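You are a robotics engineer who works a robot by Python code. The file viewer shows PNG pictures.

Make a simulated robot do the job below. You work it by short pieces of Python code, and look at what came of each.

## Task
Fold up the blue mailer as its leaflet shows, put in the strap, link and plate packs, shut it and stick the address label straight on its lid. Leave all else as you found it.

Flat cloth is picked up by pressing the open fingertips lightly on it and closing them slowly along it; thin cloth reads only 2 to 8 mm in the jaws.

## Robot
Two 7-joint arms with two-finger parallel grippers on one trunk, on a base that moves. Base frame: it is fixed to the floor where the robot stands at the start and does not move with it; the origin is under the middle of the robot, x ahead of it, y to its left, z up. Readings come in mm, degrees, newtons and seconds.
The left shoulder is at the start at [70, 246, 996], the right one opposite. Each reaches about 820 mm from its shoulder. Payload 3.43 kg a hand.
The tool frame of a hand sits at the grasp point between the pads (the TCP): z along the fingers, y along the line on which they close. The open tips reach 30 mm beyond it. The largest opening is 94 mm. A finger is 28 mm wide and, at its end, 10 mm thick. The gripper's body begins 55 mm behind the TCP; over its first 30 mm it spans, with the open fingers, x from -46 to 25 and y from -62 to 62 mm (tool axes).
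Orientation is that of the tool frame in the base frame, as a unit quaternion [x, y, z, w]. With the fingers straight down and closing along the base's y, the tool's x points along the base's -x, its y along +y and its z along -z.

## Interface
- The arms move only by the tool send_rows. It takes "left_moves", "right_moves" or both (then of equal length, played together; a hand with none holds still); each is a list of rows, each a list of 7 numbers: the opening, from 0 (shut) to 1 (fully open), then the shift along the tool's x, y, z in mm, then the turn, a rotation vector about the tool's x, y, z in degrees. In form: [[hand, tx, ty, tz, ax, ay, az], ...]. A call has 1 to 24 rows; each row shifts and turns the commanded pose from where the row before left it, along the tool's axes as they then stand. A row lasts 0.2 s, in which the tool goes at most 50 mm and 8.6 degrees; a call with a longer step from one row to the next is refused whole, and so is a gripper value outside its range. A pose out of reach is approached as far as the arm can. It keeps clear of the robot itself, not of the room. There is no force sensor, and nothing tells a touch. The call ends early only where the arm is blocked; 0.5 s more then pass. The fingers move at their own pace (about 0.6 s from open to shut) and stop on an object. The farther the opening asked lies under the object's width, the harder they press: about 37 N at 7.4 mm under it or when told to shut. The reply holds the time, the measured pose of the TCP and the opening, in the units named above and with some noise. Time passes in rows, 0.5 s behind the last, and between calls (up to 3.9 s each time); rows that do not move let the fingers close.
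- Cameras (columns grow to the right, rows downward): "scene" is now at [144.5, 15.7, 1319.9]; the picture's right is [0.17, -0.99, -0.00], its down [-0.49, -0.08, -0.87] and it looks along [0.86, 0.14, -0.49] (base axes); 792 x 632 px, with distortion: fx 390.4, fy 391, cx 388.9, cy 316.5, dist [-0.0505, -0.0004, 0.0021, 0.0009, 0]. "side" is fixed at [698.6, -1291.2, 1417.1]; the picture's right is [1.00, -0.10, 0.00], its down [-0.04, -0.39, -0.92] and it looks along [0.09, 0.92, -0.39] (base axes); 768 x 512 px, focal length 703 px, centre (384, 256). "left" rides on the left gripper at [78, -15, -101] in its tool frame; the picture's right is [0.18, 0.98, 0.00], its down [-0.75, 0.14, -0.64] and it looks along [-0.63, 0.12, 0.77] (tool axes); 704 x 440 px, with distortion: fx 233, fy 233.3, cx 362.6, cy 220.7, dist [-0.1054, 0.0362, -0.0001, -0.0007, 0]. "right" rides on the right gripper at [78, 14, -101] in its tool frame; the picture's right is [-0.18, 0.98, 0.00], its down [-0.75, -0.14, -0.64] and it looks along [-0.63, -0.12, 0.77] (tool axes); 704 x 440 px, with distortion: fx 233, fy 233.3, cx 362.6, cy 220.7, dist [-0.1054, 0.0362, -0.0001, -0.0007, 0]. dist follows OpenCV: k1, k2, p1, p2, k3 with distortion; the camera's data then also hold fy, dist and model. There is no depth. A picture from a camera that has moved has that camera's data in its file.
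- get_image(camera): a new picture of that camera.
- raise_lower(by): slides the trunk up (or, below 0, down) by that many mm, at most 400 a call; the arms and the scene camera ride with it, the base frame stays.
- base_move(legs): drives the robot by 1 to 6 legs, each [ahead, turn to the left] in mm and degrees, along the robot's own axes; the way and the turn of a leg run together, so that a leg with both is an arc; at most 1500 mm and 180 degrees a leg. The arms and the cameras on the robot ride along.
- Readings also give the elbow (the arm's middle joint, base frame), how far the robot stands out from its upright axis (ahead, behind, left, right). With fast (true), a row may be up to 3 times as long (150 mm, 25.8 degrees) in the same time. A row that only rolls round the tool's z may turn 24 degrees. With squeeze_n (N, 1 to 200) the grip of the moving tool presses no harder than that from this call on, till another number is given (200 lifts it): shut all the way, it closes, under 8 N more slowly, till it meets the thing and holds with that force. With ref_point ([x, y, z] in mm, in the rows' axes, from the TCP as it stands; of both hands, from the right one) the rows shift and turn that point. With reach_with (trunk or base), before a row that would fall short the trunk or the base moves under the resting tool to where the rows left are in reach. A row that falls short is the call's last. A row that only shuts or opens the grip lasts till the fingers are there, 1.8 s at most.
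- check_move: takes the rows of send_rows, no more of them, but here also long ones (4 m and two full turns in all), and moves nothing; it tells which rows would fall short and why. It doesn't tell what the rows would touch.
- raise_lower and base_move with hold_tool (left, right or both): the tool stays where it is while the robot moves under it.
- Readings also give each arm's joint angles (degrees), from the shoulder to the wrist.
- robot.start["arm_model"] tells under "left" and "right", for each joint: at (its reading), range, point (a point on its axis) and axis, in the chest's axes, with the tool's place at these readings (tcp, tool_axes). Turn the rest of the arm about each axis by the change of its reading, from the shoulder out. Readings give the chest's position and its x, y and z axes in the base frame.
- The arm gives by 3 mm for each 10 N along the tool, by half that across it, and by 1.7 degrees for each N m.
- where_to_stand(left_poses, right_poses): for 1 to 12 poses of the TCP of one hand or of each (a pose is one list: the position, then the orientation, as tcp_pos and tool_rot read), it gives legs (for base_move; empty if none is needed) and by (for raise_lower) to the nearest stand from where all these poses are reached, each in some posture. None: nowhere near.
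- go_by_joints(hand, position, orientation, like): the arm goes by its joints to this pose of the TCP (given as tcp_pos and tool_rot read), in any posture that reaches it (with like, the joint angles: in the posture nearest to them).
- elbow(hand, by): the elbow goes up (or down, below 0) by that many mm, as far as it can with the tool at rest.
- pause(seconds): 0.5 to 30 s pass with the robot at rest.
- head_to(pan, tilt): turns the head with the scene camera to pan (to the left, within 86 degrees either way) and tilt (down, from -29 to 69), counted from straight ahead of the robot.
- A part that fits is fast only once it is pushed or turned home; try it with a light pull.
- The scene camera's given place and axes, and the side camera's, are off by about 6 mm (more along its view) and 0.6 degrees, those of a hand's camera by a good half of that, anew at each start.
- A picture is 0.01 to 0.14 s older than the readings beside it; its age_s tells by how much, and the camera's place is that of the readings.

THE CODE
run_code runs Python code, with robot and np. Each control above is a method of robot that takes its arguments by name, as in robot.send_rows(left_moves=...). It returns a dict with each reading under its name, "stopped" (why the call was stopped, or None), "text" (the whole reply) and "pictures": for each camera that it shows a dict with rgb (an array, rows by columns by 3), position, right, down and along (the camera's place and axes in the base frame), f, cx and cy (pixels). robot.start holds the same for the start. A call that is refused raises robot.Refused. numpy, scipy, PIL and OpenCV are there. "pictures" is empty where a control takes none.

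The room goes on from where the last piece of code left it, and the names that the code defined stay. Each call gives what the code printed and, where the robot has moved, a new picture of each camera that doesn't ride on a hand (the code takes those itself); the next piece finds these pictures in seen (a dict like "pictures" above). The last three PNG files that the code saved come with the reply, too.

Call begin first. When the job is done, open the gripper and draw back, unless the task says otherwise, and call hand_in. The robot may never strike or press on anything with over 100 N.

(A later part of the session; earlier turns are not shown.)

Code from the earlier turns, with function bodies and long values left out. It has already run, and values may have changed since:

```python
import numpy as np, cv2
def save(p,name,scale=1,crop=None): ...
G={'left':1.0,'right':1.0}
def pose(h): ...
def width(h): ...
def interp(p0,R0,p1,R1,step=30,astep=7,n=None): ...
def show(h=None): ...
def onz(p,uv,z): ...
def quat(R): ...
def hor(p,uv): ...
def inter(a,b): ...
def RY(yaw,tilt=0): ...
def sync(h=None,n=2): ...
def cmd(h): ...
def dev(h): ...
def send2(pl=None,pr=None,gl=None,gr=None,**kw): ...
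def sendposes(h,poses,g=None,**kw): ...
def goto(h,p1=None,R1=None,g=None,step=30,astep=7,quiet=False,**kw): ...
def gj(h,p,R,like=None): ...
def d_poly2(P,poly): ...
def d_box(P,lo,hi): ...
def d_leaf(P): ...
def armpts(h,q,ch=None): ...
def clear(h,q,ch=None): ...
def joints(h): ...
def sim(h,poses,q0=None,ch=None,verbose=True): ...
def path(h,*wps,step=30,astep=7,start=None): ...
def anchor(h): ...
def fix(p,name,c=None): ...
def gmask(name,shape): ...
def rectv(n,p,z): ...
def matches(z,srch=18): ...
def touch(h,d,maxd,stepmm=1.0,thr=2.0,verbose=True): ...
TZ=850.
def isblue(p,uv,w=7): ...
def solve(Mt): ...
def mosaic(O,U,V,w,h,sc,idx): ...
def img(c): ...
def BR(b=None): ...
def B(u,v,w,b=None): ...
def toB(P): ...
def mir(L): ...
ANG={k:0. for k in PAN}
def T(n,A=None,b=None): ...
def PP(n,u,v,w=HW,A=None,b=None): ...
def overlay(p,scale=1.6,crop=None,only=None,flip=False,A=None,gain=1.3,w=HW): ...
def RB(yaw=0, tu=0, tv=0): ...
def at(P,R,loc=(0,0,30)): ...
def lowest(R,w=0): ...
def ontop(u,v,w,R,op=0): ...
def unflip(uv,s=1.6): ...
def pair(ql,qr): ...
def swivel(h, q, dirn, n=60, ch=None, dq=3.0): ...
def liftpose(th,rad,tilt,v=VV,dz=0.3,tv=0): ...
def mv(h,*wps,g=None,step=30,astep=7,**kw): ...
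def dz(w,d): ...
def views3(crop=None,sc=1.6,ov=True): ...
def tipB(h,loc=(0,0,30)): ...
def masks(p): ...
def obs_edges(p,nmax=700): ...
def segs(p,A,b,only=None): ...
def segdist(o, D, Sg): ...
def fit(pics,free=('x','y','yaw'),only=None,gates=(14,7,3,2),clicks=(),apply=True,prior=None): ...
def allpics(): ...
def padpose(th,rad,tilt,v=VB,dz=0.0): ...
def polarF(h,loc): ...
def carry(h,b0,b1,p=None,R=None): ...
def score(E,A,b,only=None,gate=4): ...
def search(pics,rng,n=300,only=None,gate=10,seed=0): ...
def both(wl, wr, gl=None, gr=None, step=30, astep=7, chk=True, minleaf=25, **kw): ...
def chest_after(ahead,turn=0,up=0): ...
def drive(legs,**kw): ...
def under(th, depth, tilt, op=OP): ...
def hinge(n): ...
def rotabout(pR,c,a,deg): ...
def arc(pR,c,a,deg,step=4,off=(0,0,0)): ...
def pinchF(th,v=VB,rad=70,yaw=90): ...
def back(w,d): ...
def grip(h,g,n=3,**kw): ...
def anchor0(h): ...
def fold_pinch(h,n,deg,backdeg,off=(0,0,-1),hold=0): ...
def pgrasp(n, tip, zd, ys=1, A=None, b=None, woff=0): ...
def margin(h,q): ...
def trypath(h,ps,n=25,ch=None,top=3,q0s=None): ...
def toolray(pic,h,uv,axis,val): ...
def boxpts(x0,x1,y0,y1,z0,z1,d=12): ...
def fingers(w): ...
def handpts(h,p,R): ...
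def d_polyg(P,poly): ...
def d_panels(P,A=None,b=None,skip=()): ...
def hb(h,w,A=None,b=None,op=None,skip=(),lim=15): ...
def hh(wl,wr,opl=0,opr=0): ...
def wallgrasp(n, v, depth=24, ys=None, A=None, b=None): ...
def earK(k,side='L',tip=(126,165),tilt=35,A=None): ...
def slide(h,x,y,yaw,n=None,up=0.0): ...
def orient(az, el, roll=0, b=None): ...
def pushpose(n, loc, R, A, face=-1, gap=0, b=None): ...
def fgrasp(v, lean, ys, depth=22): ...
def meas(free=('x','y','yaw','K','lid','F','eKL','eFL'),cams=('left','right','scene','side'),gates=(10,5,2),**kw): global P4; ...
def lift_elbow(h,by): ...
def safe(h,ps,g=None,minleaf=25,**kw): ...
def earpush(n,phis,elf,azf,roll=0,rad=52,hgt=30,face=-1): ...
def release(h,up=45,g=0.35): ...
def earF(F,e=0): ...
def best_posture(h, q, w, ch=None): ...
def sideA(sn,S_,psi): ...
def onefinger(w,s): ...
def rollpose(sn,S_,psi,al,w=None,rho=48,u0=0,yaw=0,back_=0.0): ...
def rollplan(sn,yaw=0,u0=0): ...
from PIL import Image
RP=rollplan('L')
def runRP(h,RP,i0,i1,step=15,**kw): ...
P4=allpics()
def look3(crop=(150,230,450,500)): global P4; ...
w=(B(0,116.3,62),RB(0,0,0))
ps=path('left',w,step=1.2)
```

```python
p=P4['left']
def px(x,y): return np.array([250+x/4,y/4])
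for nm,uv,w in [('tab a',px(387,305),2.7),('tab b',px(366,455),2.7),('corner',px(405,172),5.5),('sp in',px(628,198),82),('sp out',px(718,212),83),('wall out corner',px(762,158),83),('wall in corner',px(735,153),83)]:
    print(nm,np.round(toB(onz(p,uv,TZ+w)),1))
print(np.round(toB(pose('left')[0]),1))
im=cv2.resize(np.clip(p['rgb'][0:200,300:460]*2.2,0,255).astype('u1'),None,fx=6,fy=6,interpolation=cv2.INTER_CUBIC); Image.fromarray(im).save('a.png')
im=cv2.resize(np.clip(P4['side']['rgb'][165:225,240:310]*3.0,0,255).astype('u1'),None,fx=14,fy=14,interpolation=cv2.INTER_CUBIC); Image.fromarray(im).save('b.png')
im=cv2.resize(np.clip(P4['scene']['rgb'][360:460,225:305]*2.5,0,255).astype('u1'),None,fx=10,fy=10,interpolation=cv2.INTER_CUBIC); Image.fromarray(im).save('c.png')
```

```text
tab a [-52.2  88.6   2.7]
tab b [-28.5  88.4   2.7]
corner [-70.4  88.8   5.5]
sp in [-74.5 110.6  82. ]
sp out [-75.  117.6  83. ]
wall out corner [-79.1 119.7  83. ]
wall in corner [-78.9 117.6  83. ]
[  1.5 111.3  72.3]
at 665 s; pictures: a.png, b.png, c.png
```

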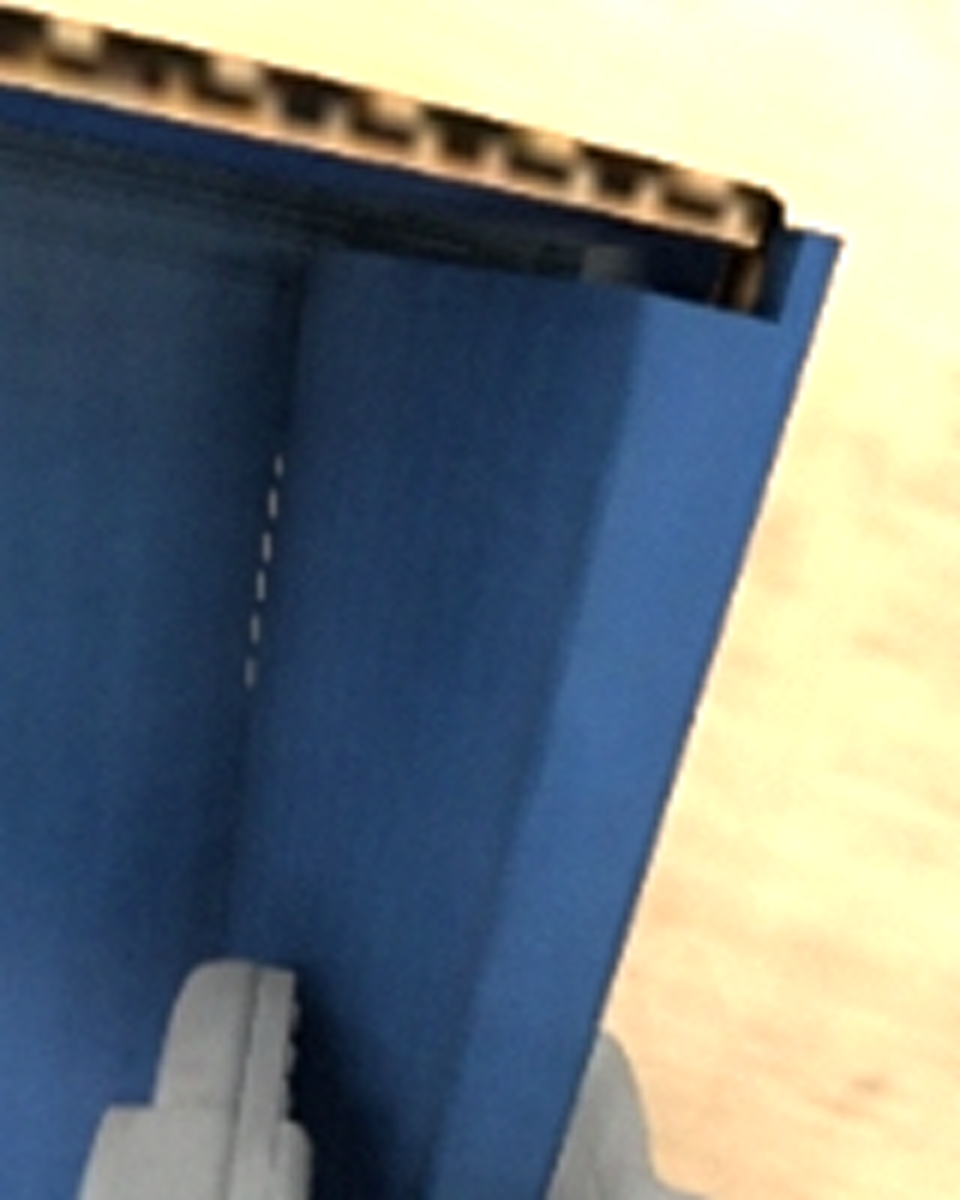

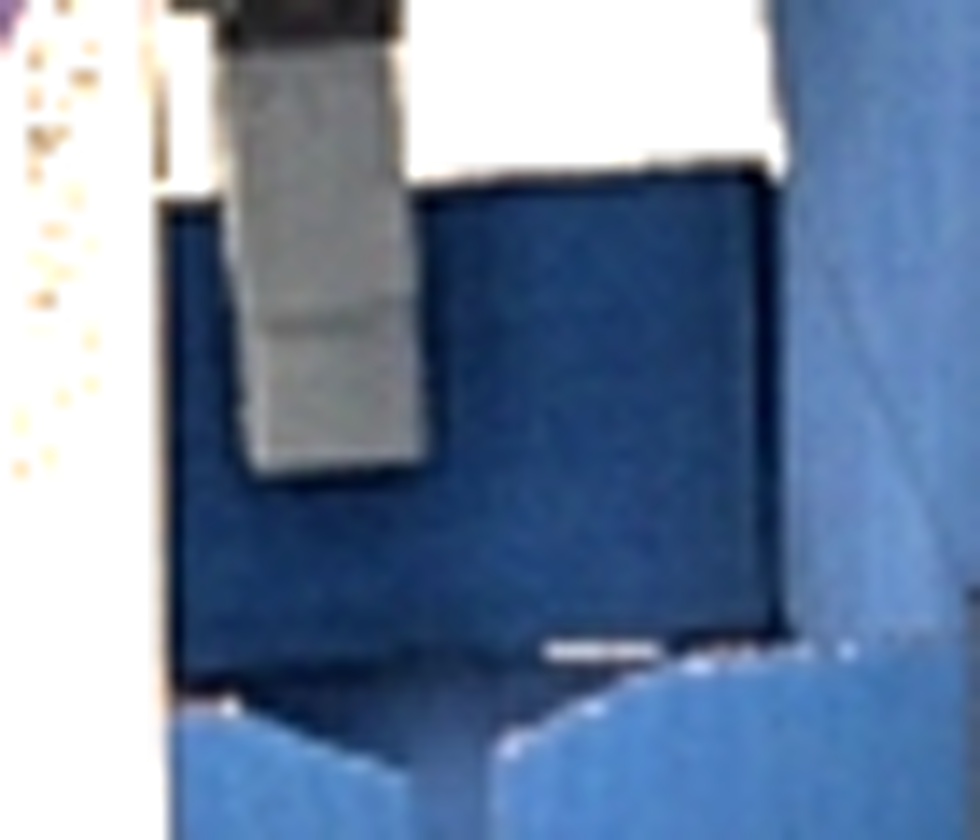

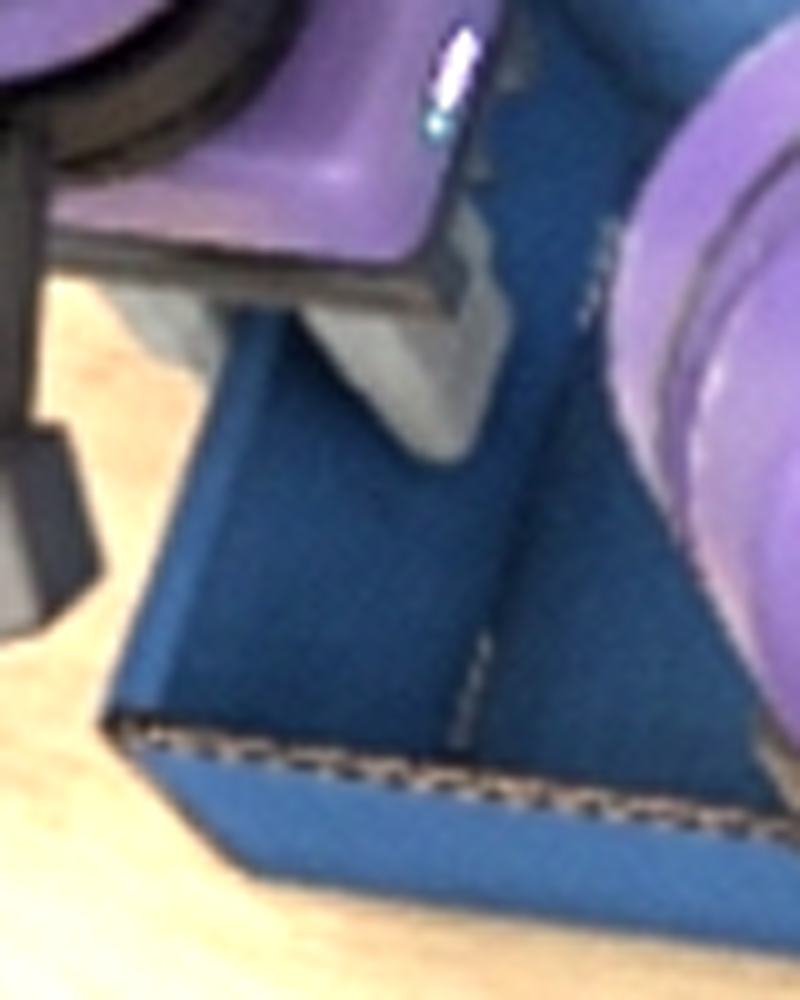

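```python
def snappose(sn,th,al,rho=70,yaw=0,u0=0,extra=0,C=(121.0,83.),rise=None):
    sg=1 if sn=='L' else -1
    t=np.radians(th); a=np.radians(al)
    if rise is None: rise=max(0,80*np.cos(t)-76.7)
    Q=np.array([110.9-rho*np.sin(t),81.5+rise-rho*np.cos(t)]); y=np.array([np.cos(a),-np.sin(a)]); z=np.array([-np.sin(a),-np.cos(a)])
    d=np.array(C)-Q; w=d@y+2.2+extra; P=Q+y*w/2-30*z
    return (B(u0,sg*P[0],P[1]),RB(yaw,0,-sg*al)),w,d@z
for th,al,rho in [(17,0,42),(22,-2,55),(19,-6,70),(16.4,-6,70),(14,-4.2,70),(12,-3.4,70),(8,-2.5,70),(4,-2.5,70),(0,-3,70)]:
    w,op,s=snappose('L',th,al,rho); print(th,al,rho,np.round(toB(w[0]),1),round(op,1),round(s,1),hb('left',w),round(hh(w,cmd('right'))))
```

```text
17 0 42 [  0.  110.9  71.3] 24.6 -41.7 {} 74
22 -2 55 [ -0.  106.6  61.1] 34.7 -51.4 {} 67
19 -6 70 [ -0.  105.9  47.3] 42.0 -63.9 {} 59
16.4 -6 70 [  0.  107.4  46.3] 39.1 -65.1 {} 60
14 -4.2 70 [ -0.  108.8  45.7] 34.2 -66.3 {} 65
12 -3.4 70 [  0.  110.   45.4] 30.9 -66.8 {} 68
8 -2.5 70 [ -0.  112.3  45.2] 25.0 -67.4 {} 72
4 -2.5 70 [ -0.  114.8  45.2] 20.1 -67.5 {} 74
0 -3 70 [ -0.  117.2  45.2] 15.9 -67.6 {} 75
at 665 s; pictures: none, as the robot has not moved
```

```python
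def go_snap(h,sn,th,al,rho=70,extra=0,n=3,sq=25,**kw):
    w,op,s=snappose(sn,th,al,rho,**kw); ps=interp(*cmd(h),*w,n=n); g0=G[h]*94 if G[h]>0.01 else width(h)
    sendposes(h,ps,list(np.linspace(g0,op+extra,n+1)[1:]/94),squeeze_n=sq)
    print(th,al,'want',round(op,1),'got',width(h),'dev',np.round(dev(h)[0],1),'devR',np.round(dev('right' if h=='left' else 'left')[0],1))
grip('left',[25/94,27/94],n=2)
go_snap('left','L',24,-1,48,extra=1); go_snap('left','L',22,-3,58,extra=1); go_snap('left','L',20,-6,70,extra=1)
go_snap('left','L',16.4,-6,70,extra=-1)
look3()
```

```text
24 -1 want 32.6 got 34.2 dev [-0.2 -0.   1.8] devR [ 0.9  0.8 -0.3]
22 -3 want 36.9 got 38.3 dev [ 0.5  0.3 -0.1] devR [ 0.9  0.9 -0.3]
20 -6 want 43.1 got 44.0 dev [ 0.6 -0.3 -0.2] devR [ 0.9  0.8 -0.3]
16.4 -6 want 39.1 got 37.0 dev [-0.2 -0.1 -0.2] devR [-0.8  0.2 -0.4]
at 671 s; pictures: scene, side, a.png, b.png
```

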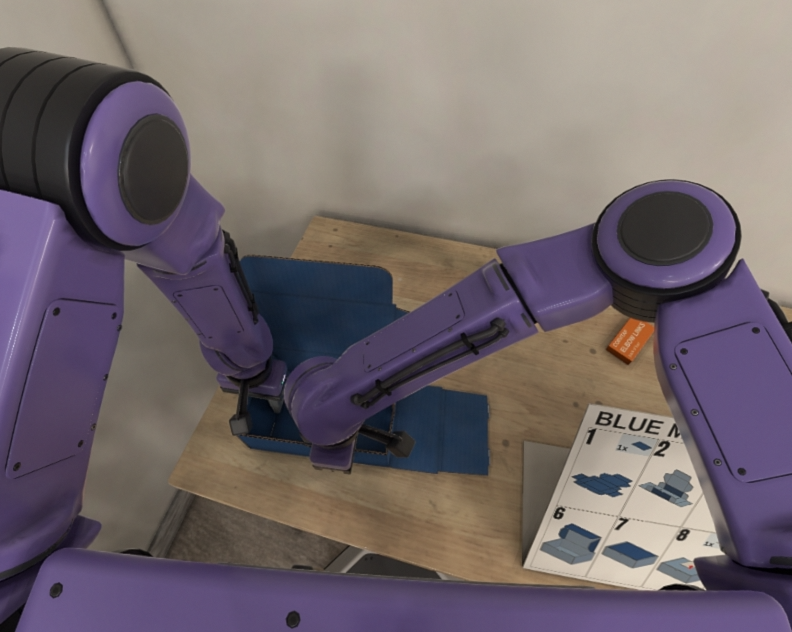

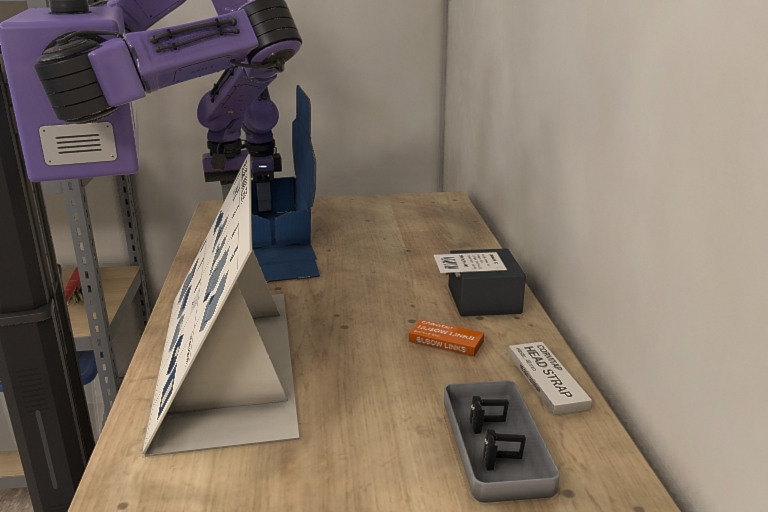

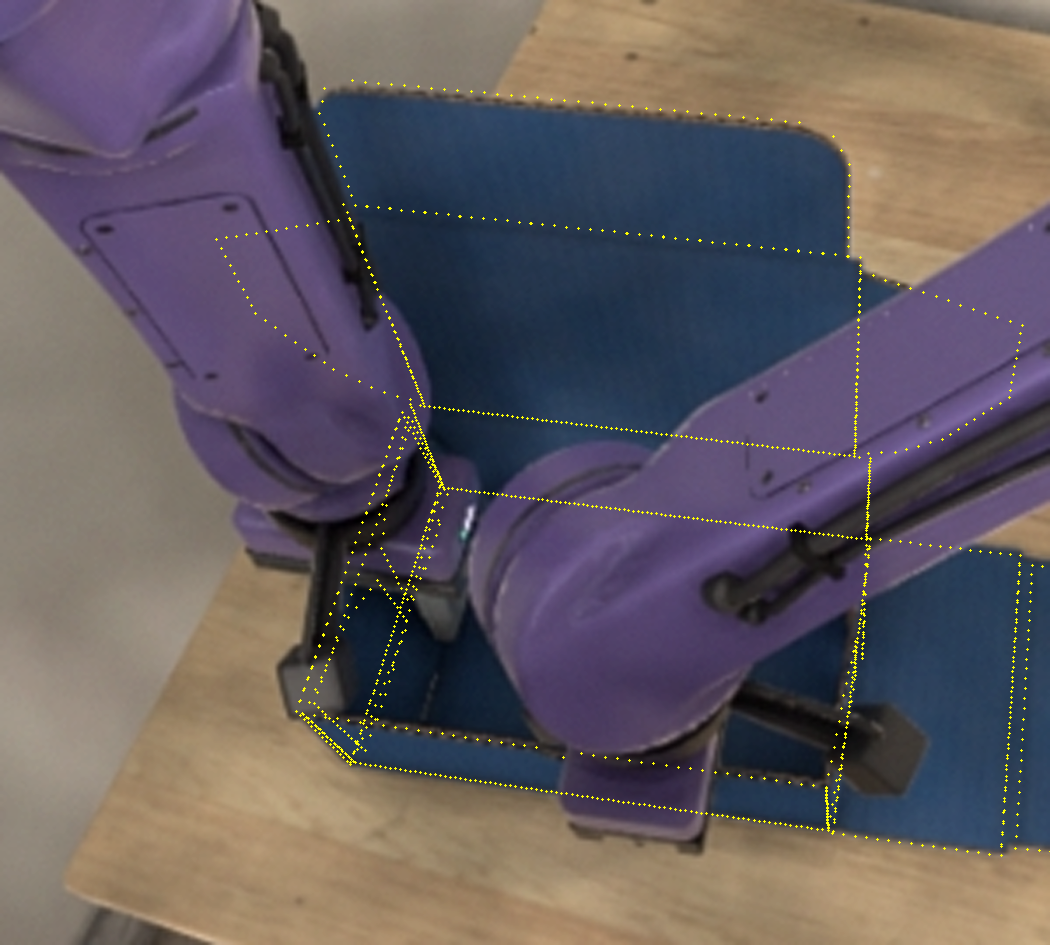

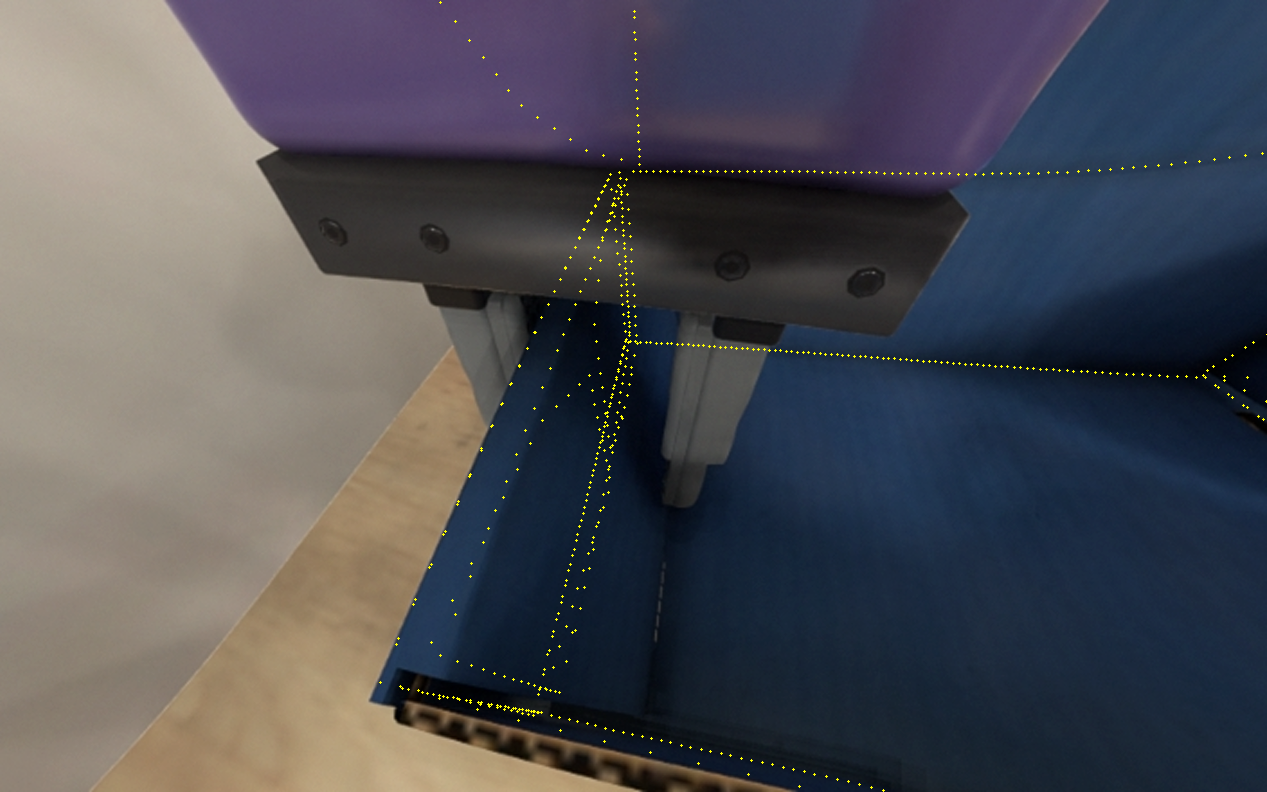

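```python
for th,al in [(14,-4.2),(12,-3.4),(10,-2.8),(8,-2.5),(5,-2.5),(2,-2.8),(0,-3)]:
    go_snap('left','L',th,al,70,extra=-3,n=2)
    if width('left')>snappose('L',th,al)[1]+3.5: print('lagging'); break
look3()
```

```text
14 -4.2 want 34.2 got 32.4 dev [-0.4 -1.   0.1] devR [-0.8  0.2 -0.4]
12 -3.4 want 30.9 got 28.7 dev [0.5 0.1 1.1] devR [-1.   0.1 -0.4]
10 -2.8 want 27.8 got 25.6 dev [1.  0.9 0.6] devR [-0.8  0.2 -0.5]
8 -2.5 want 25.0 got 23.4 dev [ 0.9 -0.   0.7] devR [-1.   0.1 -0.4]
5 -2.5 want 21.4 got 20.2 dev [ 0.3 -1.4  0.7] devR [-1.   0.4 -0.5]
2 -2.8 want 18.1 got 17.3 dev [-0.5 -2.1  2.8] devR [-1.   0.3 -0.5]
0 -3 want 15.9 got 15.9 dev [-0.9 -1.9  2. ] devR [-1.   0.2 -0.5]
at 678 s; pictures: scene, side, a.png, b.png
```

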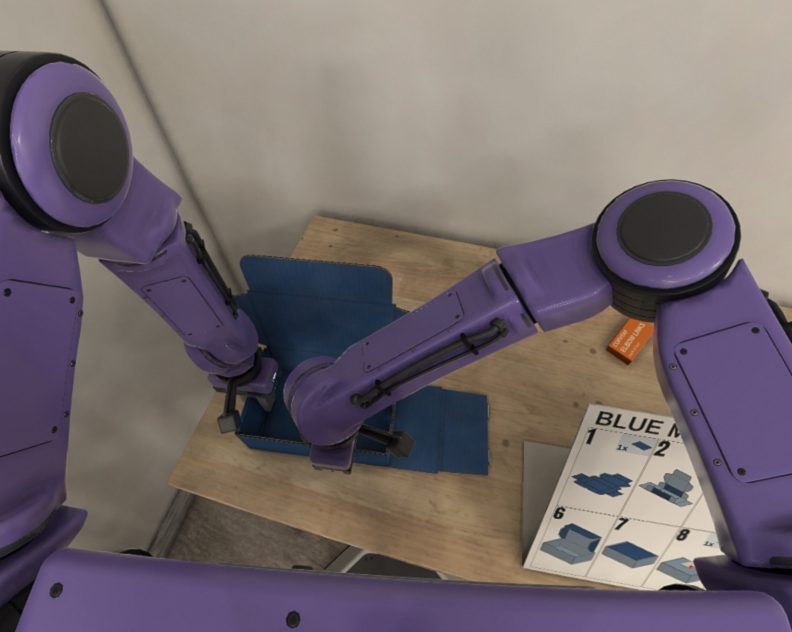

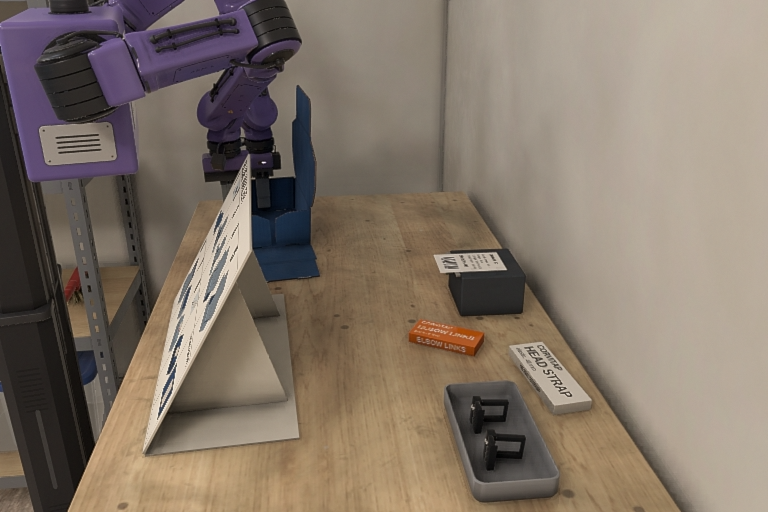

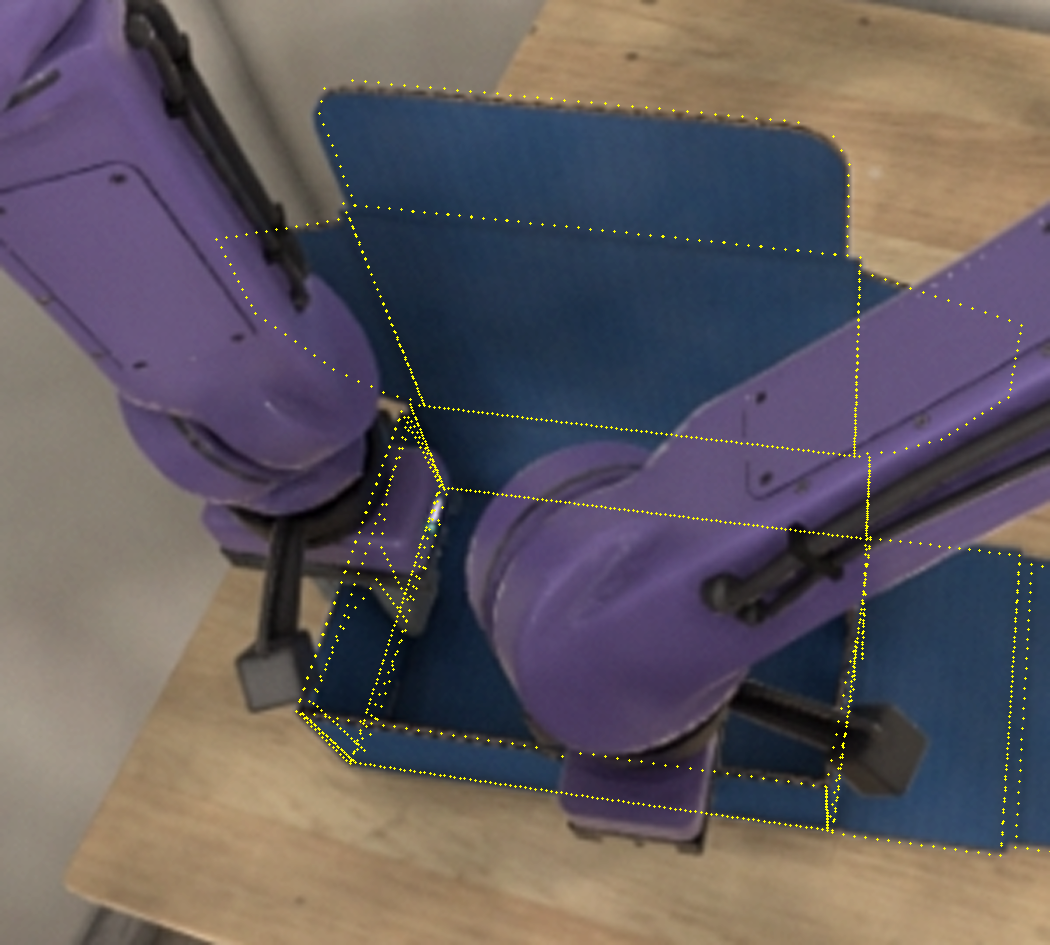

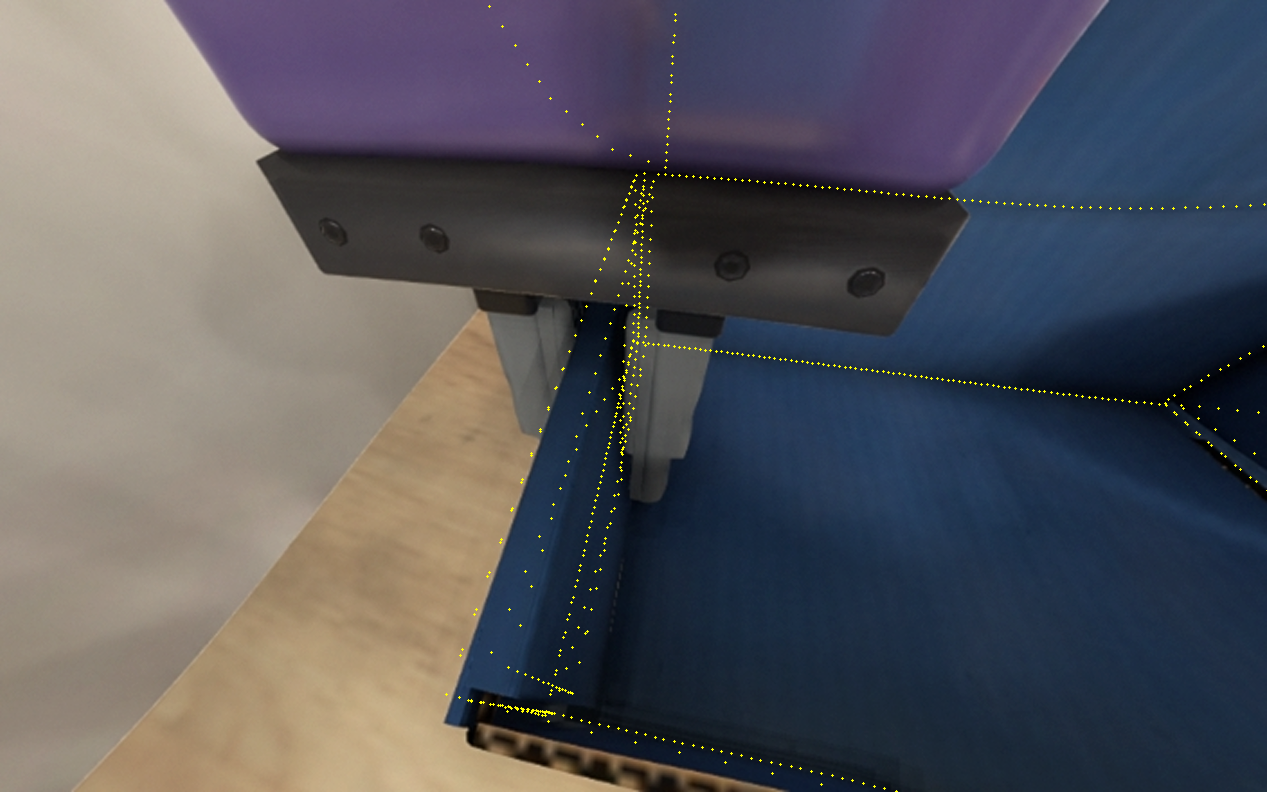

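```python
def zoom(p,crop,s,gain,name):
    x0,y0,x1,y1=crop
    Image.fromarray(cv2.resize(np.clip(p['rgb'][y0:y1,x0:x1]*gain,0,255).astype('u1'),None,fx=s,fy=s,interpolation=cv2.INTER_CUBIC)).save(name+'.png')
p=P4['left']; zoom(p,(320,10,470,190),6,3.0,'a'); zoom(P4['scene'],(225,360,305,460),10,3.0,'b')
for x,y in [(620,570),(612,630),(603,700)]:
    uv=np.array([704-x/1.8,440-y/1.8]); print(np.round(toB(onz(p,uv,TZ+2.7)),1))
print(np.round(toB(pose('left')[0]),1), np.round(BR().T@pose('left')[1],3))
```

```text
[-33.7 107.4   2.7]
[-52.1 106.5   2.7]
[-70.6 105.5   2.7]
[ -1.2 115.5  47.2] [[-1. -0. -0.]
 [-0.  1.  0.]
 [ 0.  0. -1.]]
at 678 s; pictures: a.png, b.png
```

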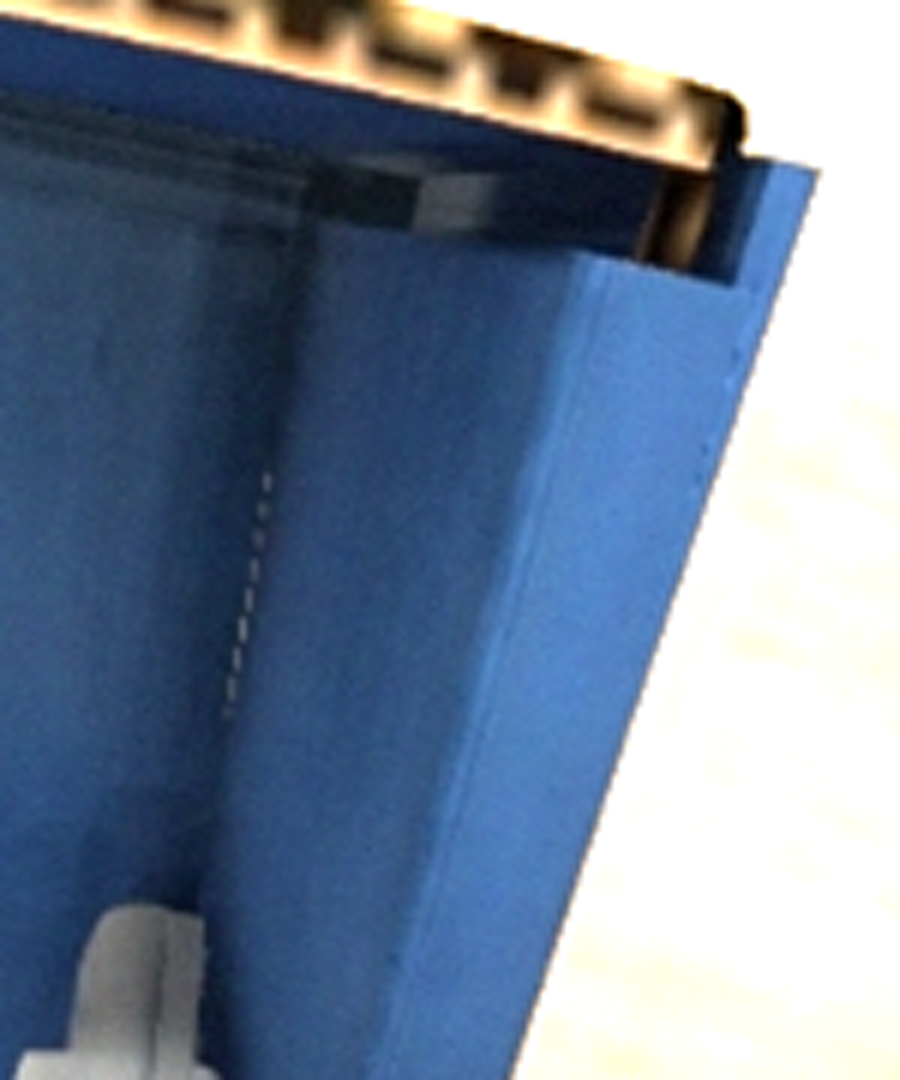

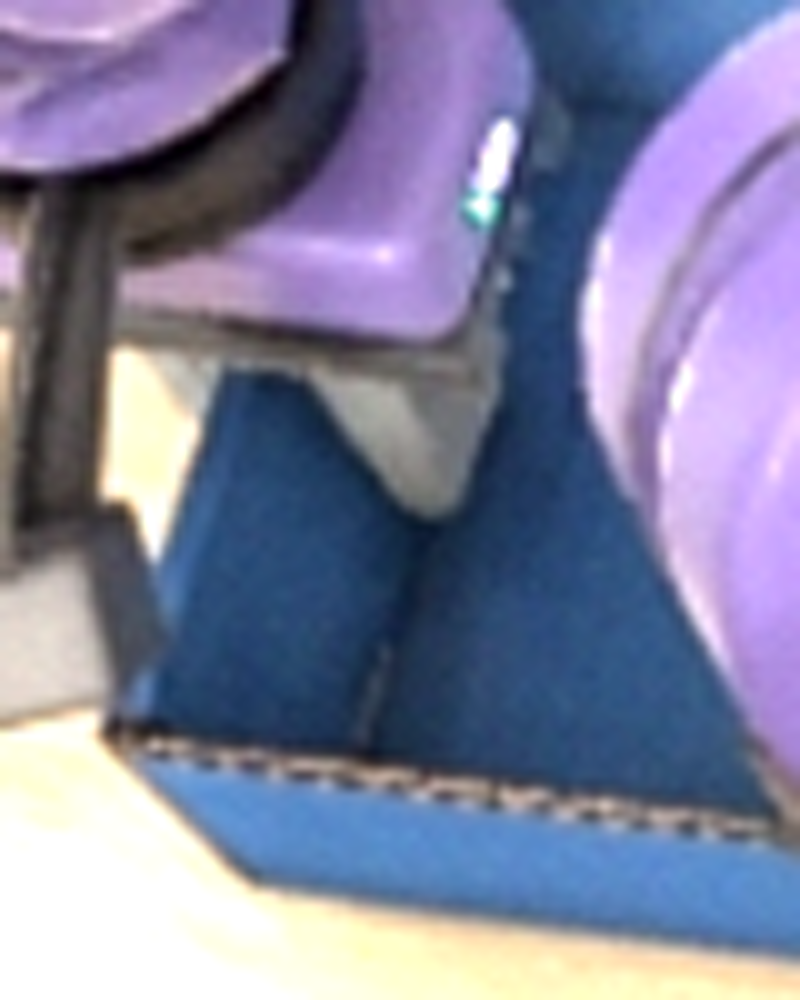

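```python
go_snap('left','L',4,-3,70,extra=3,n=2,sq=35)
go_snap('left','L',4,-9,70,extra=2,n=3,sq=35)
for th,al,ex in [(3,-8.5,-3),(1,-8,-4),(-1,-7.5,-5),(-2.5,-7.5,-6)]:
    go_snap('left','L',th,al,70,extra=ex,n=2,sq=35); print('   tilt',round(np.degrees(np.arcsin((BR().T@pose('left')[1])[1,2])),1))
look3(); zoom(P4['left'],(320,10,470,190),6,3.0,'c')
```

```text
4 -3 want 20.7 got 23.8 dev [ 0.5 -0.1  0.1] devR [ 0.2 -0.1 -1.3]
4 -9 want 27.7 got 30.0 dev [ 1.   0.6 -0.4] devR [ 0.1  0.  -1.2]
3 -8.5 want 25.9 got 23.0 dev [ 1.1  0.3 -0.4] devR [ 0.2  0.1 -1.2]
   tilt 8.3
1 -8 want 22.9 got 19.5 dev [-0.1  1.1 -0. ] devR [0.9 1.7 0.5]
   tilt 7.7
-1 -7.5 want 19.9 got 17.4 dev [ 0.1 -0.   0.8] devR [0.9 1.8 0.7]
   tilt 6.3
-2.5 -7.5 want 18.1 got 16.2 dev [ 0.4 -1.8  1.4] devR [0.9 1.9 0.9]
   tilt 5.6
at 683 s; pictures: scene, side, a.png, b.png, c.png
```

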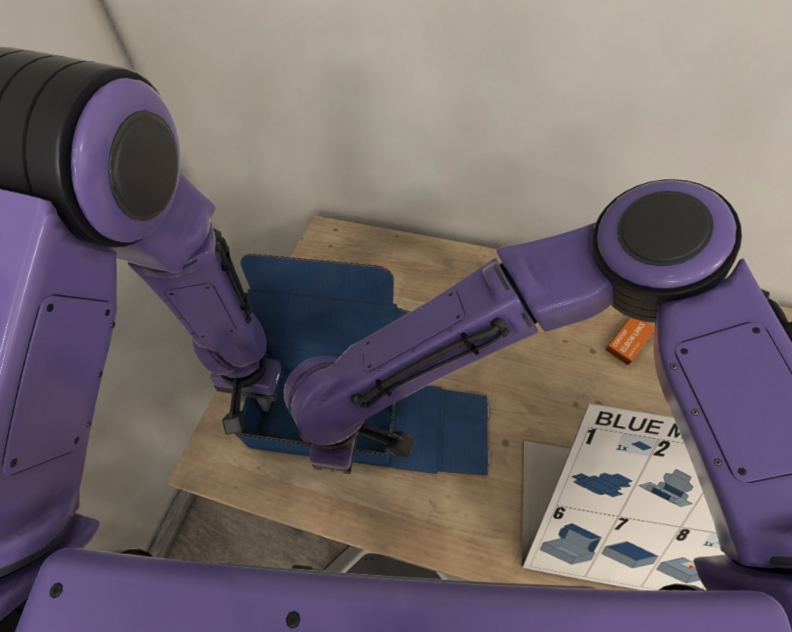

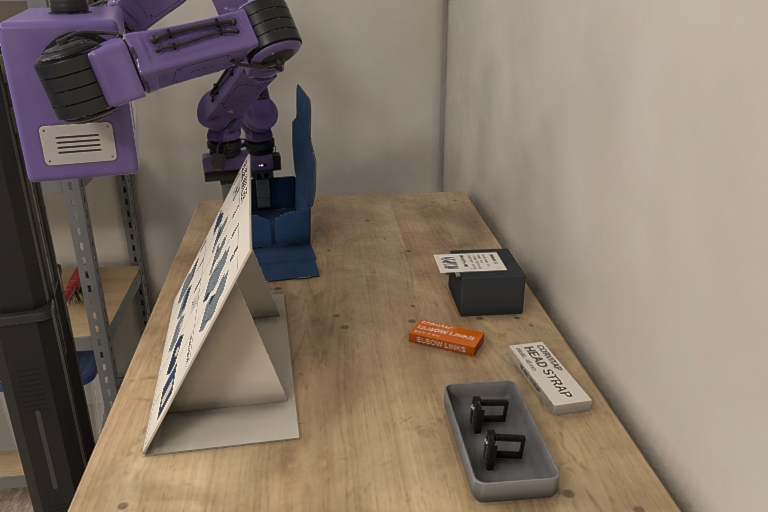

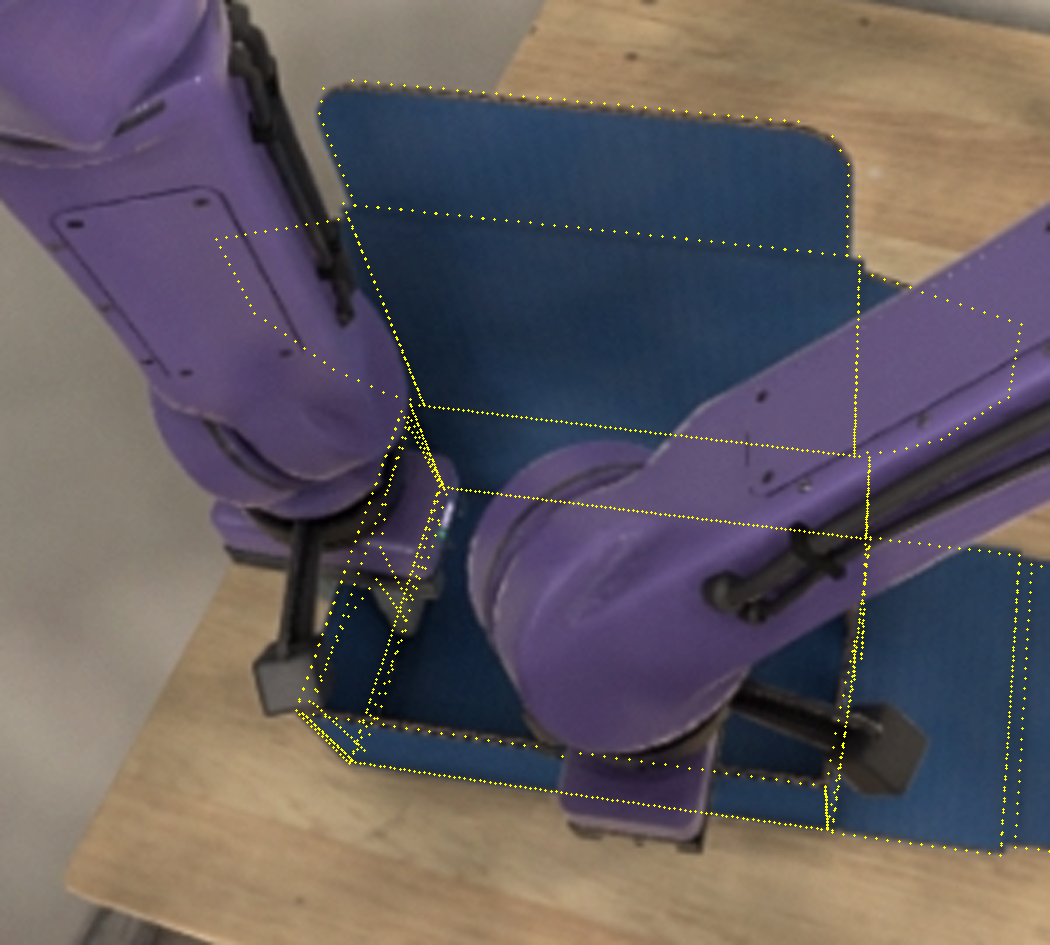

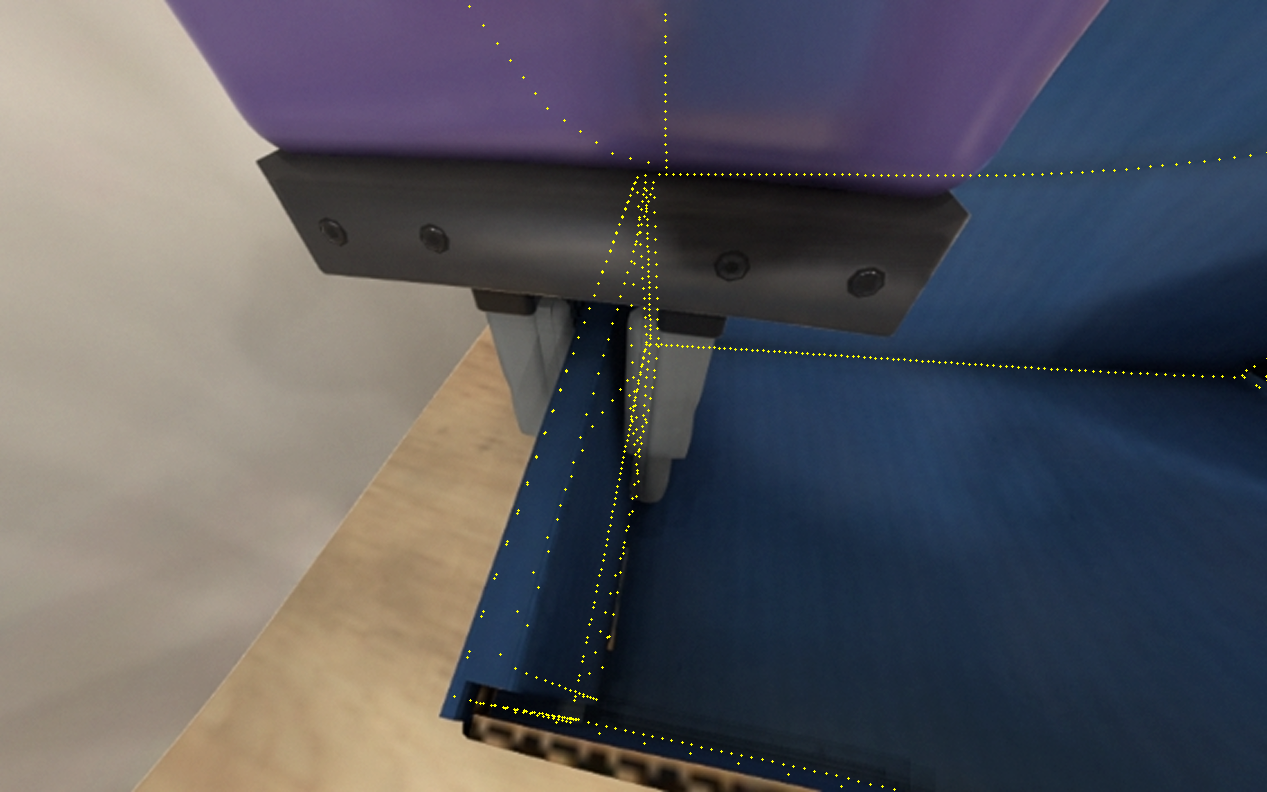

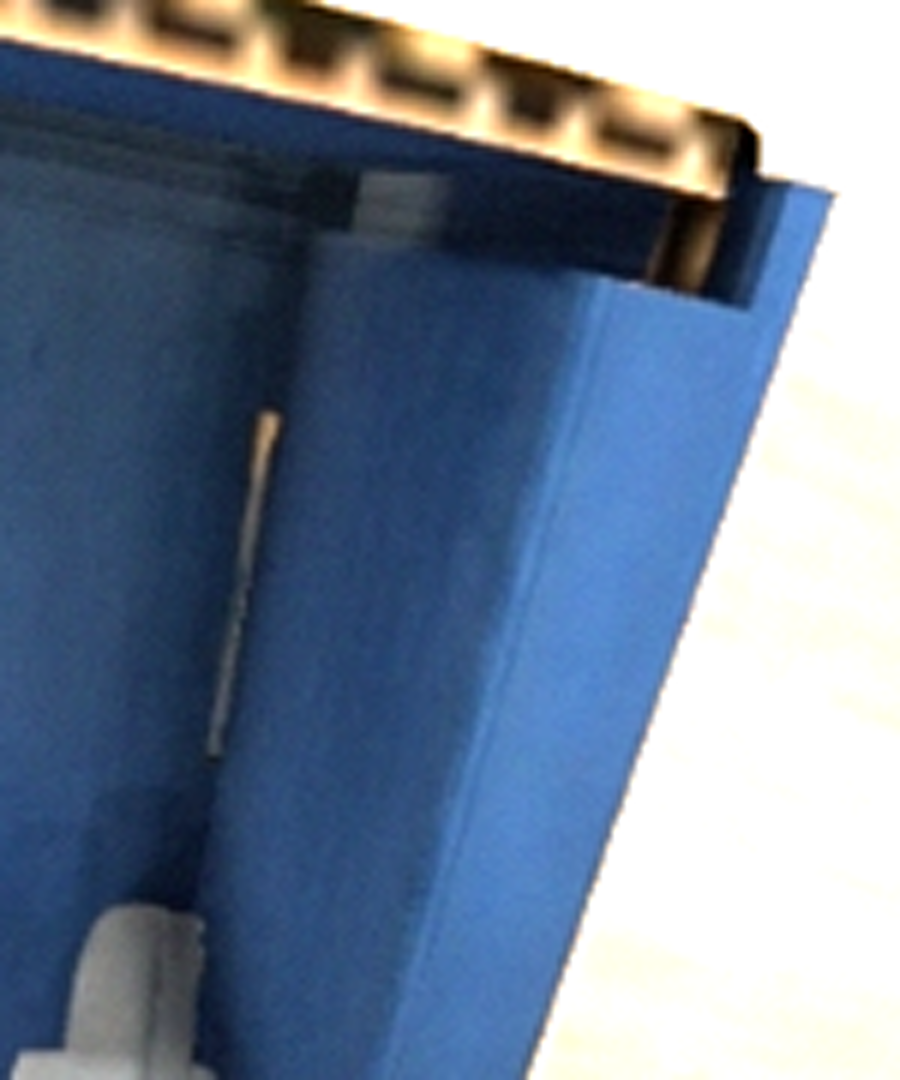

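```python
w=(B(0,115,46),RB(0,0,3))
ps=interp(*cmd('left'),*w,n=4); sendposes('left',ps,list(np.array([16,21,26,32])/94)); grip('left',36/94,n=2)
print(width('left'),dev('left')[0])
look3(); zoom(P4['left'],(310,10,470,190),6,3.0,'c')
```

```text
36.1 [ 0.5 -0.5  1. ]
at 685 s; pictures: scene, side, a.png, b.png, c.png
```

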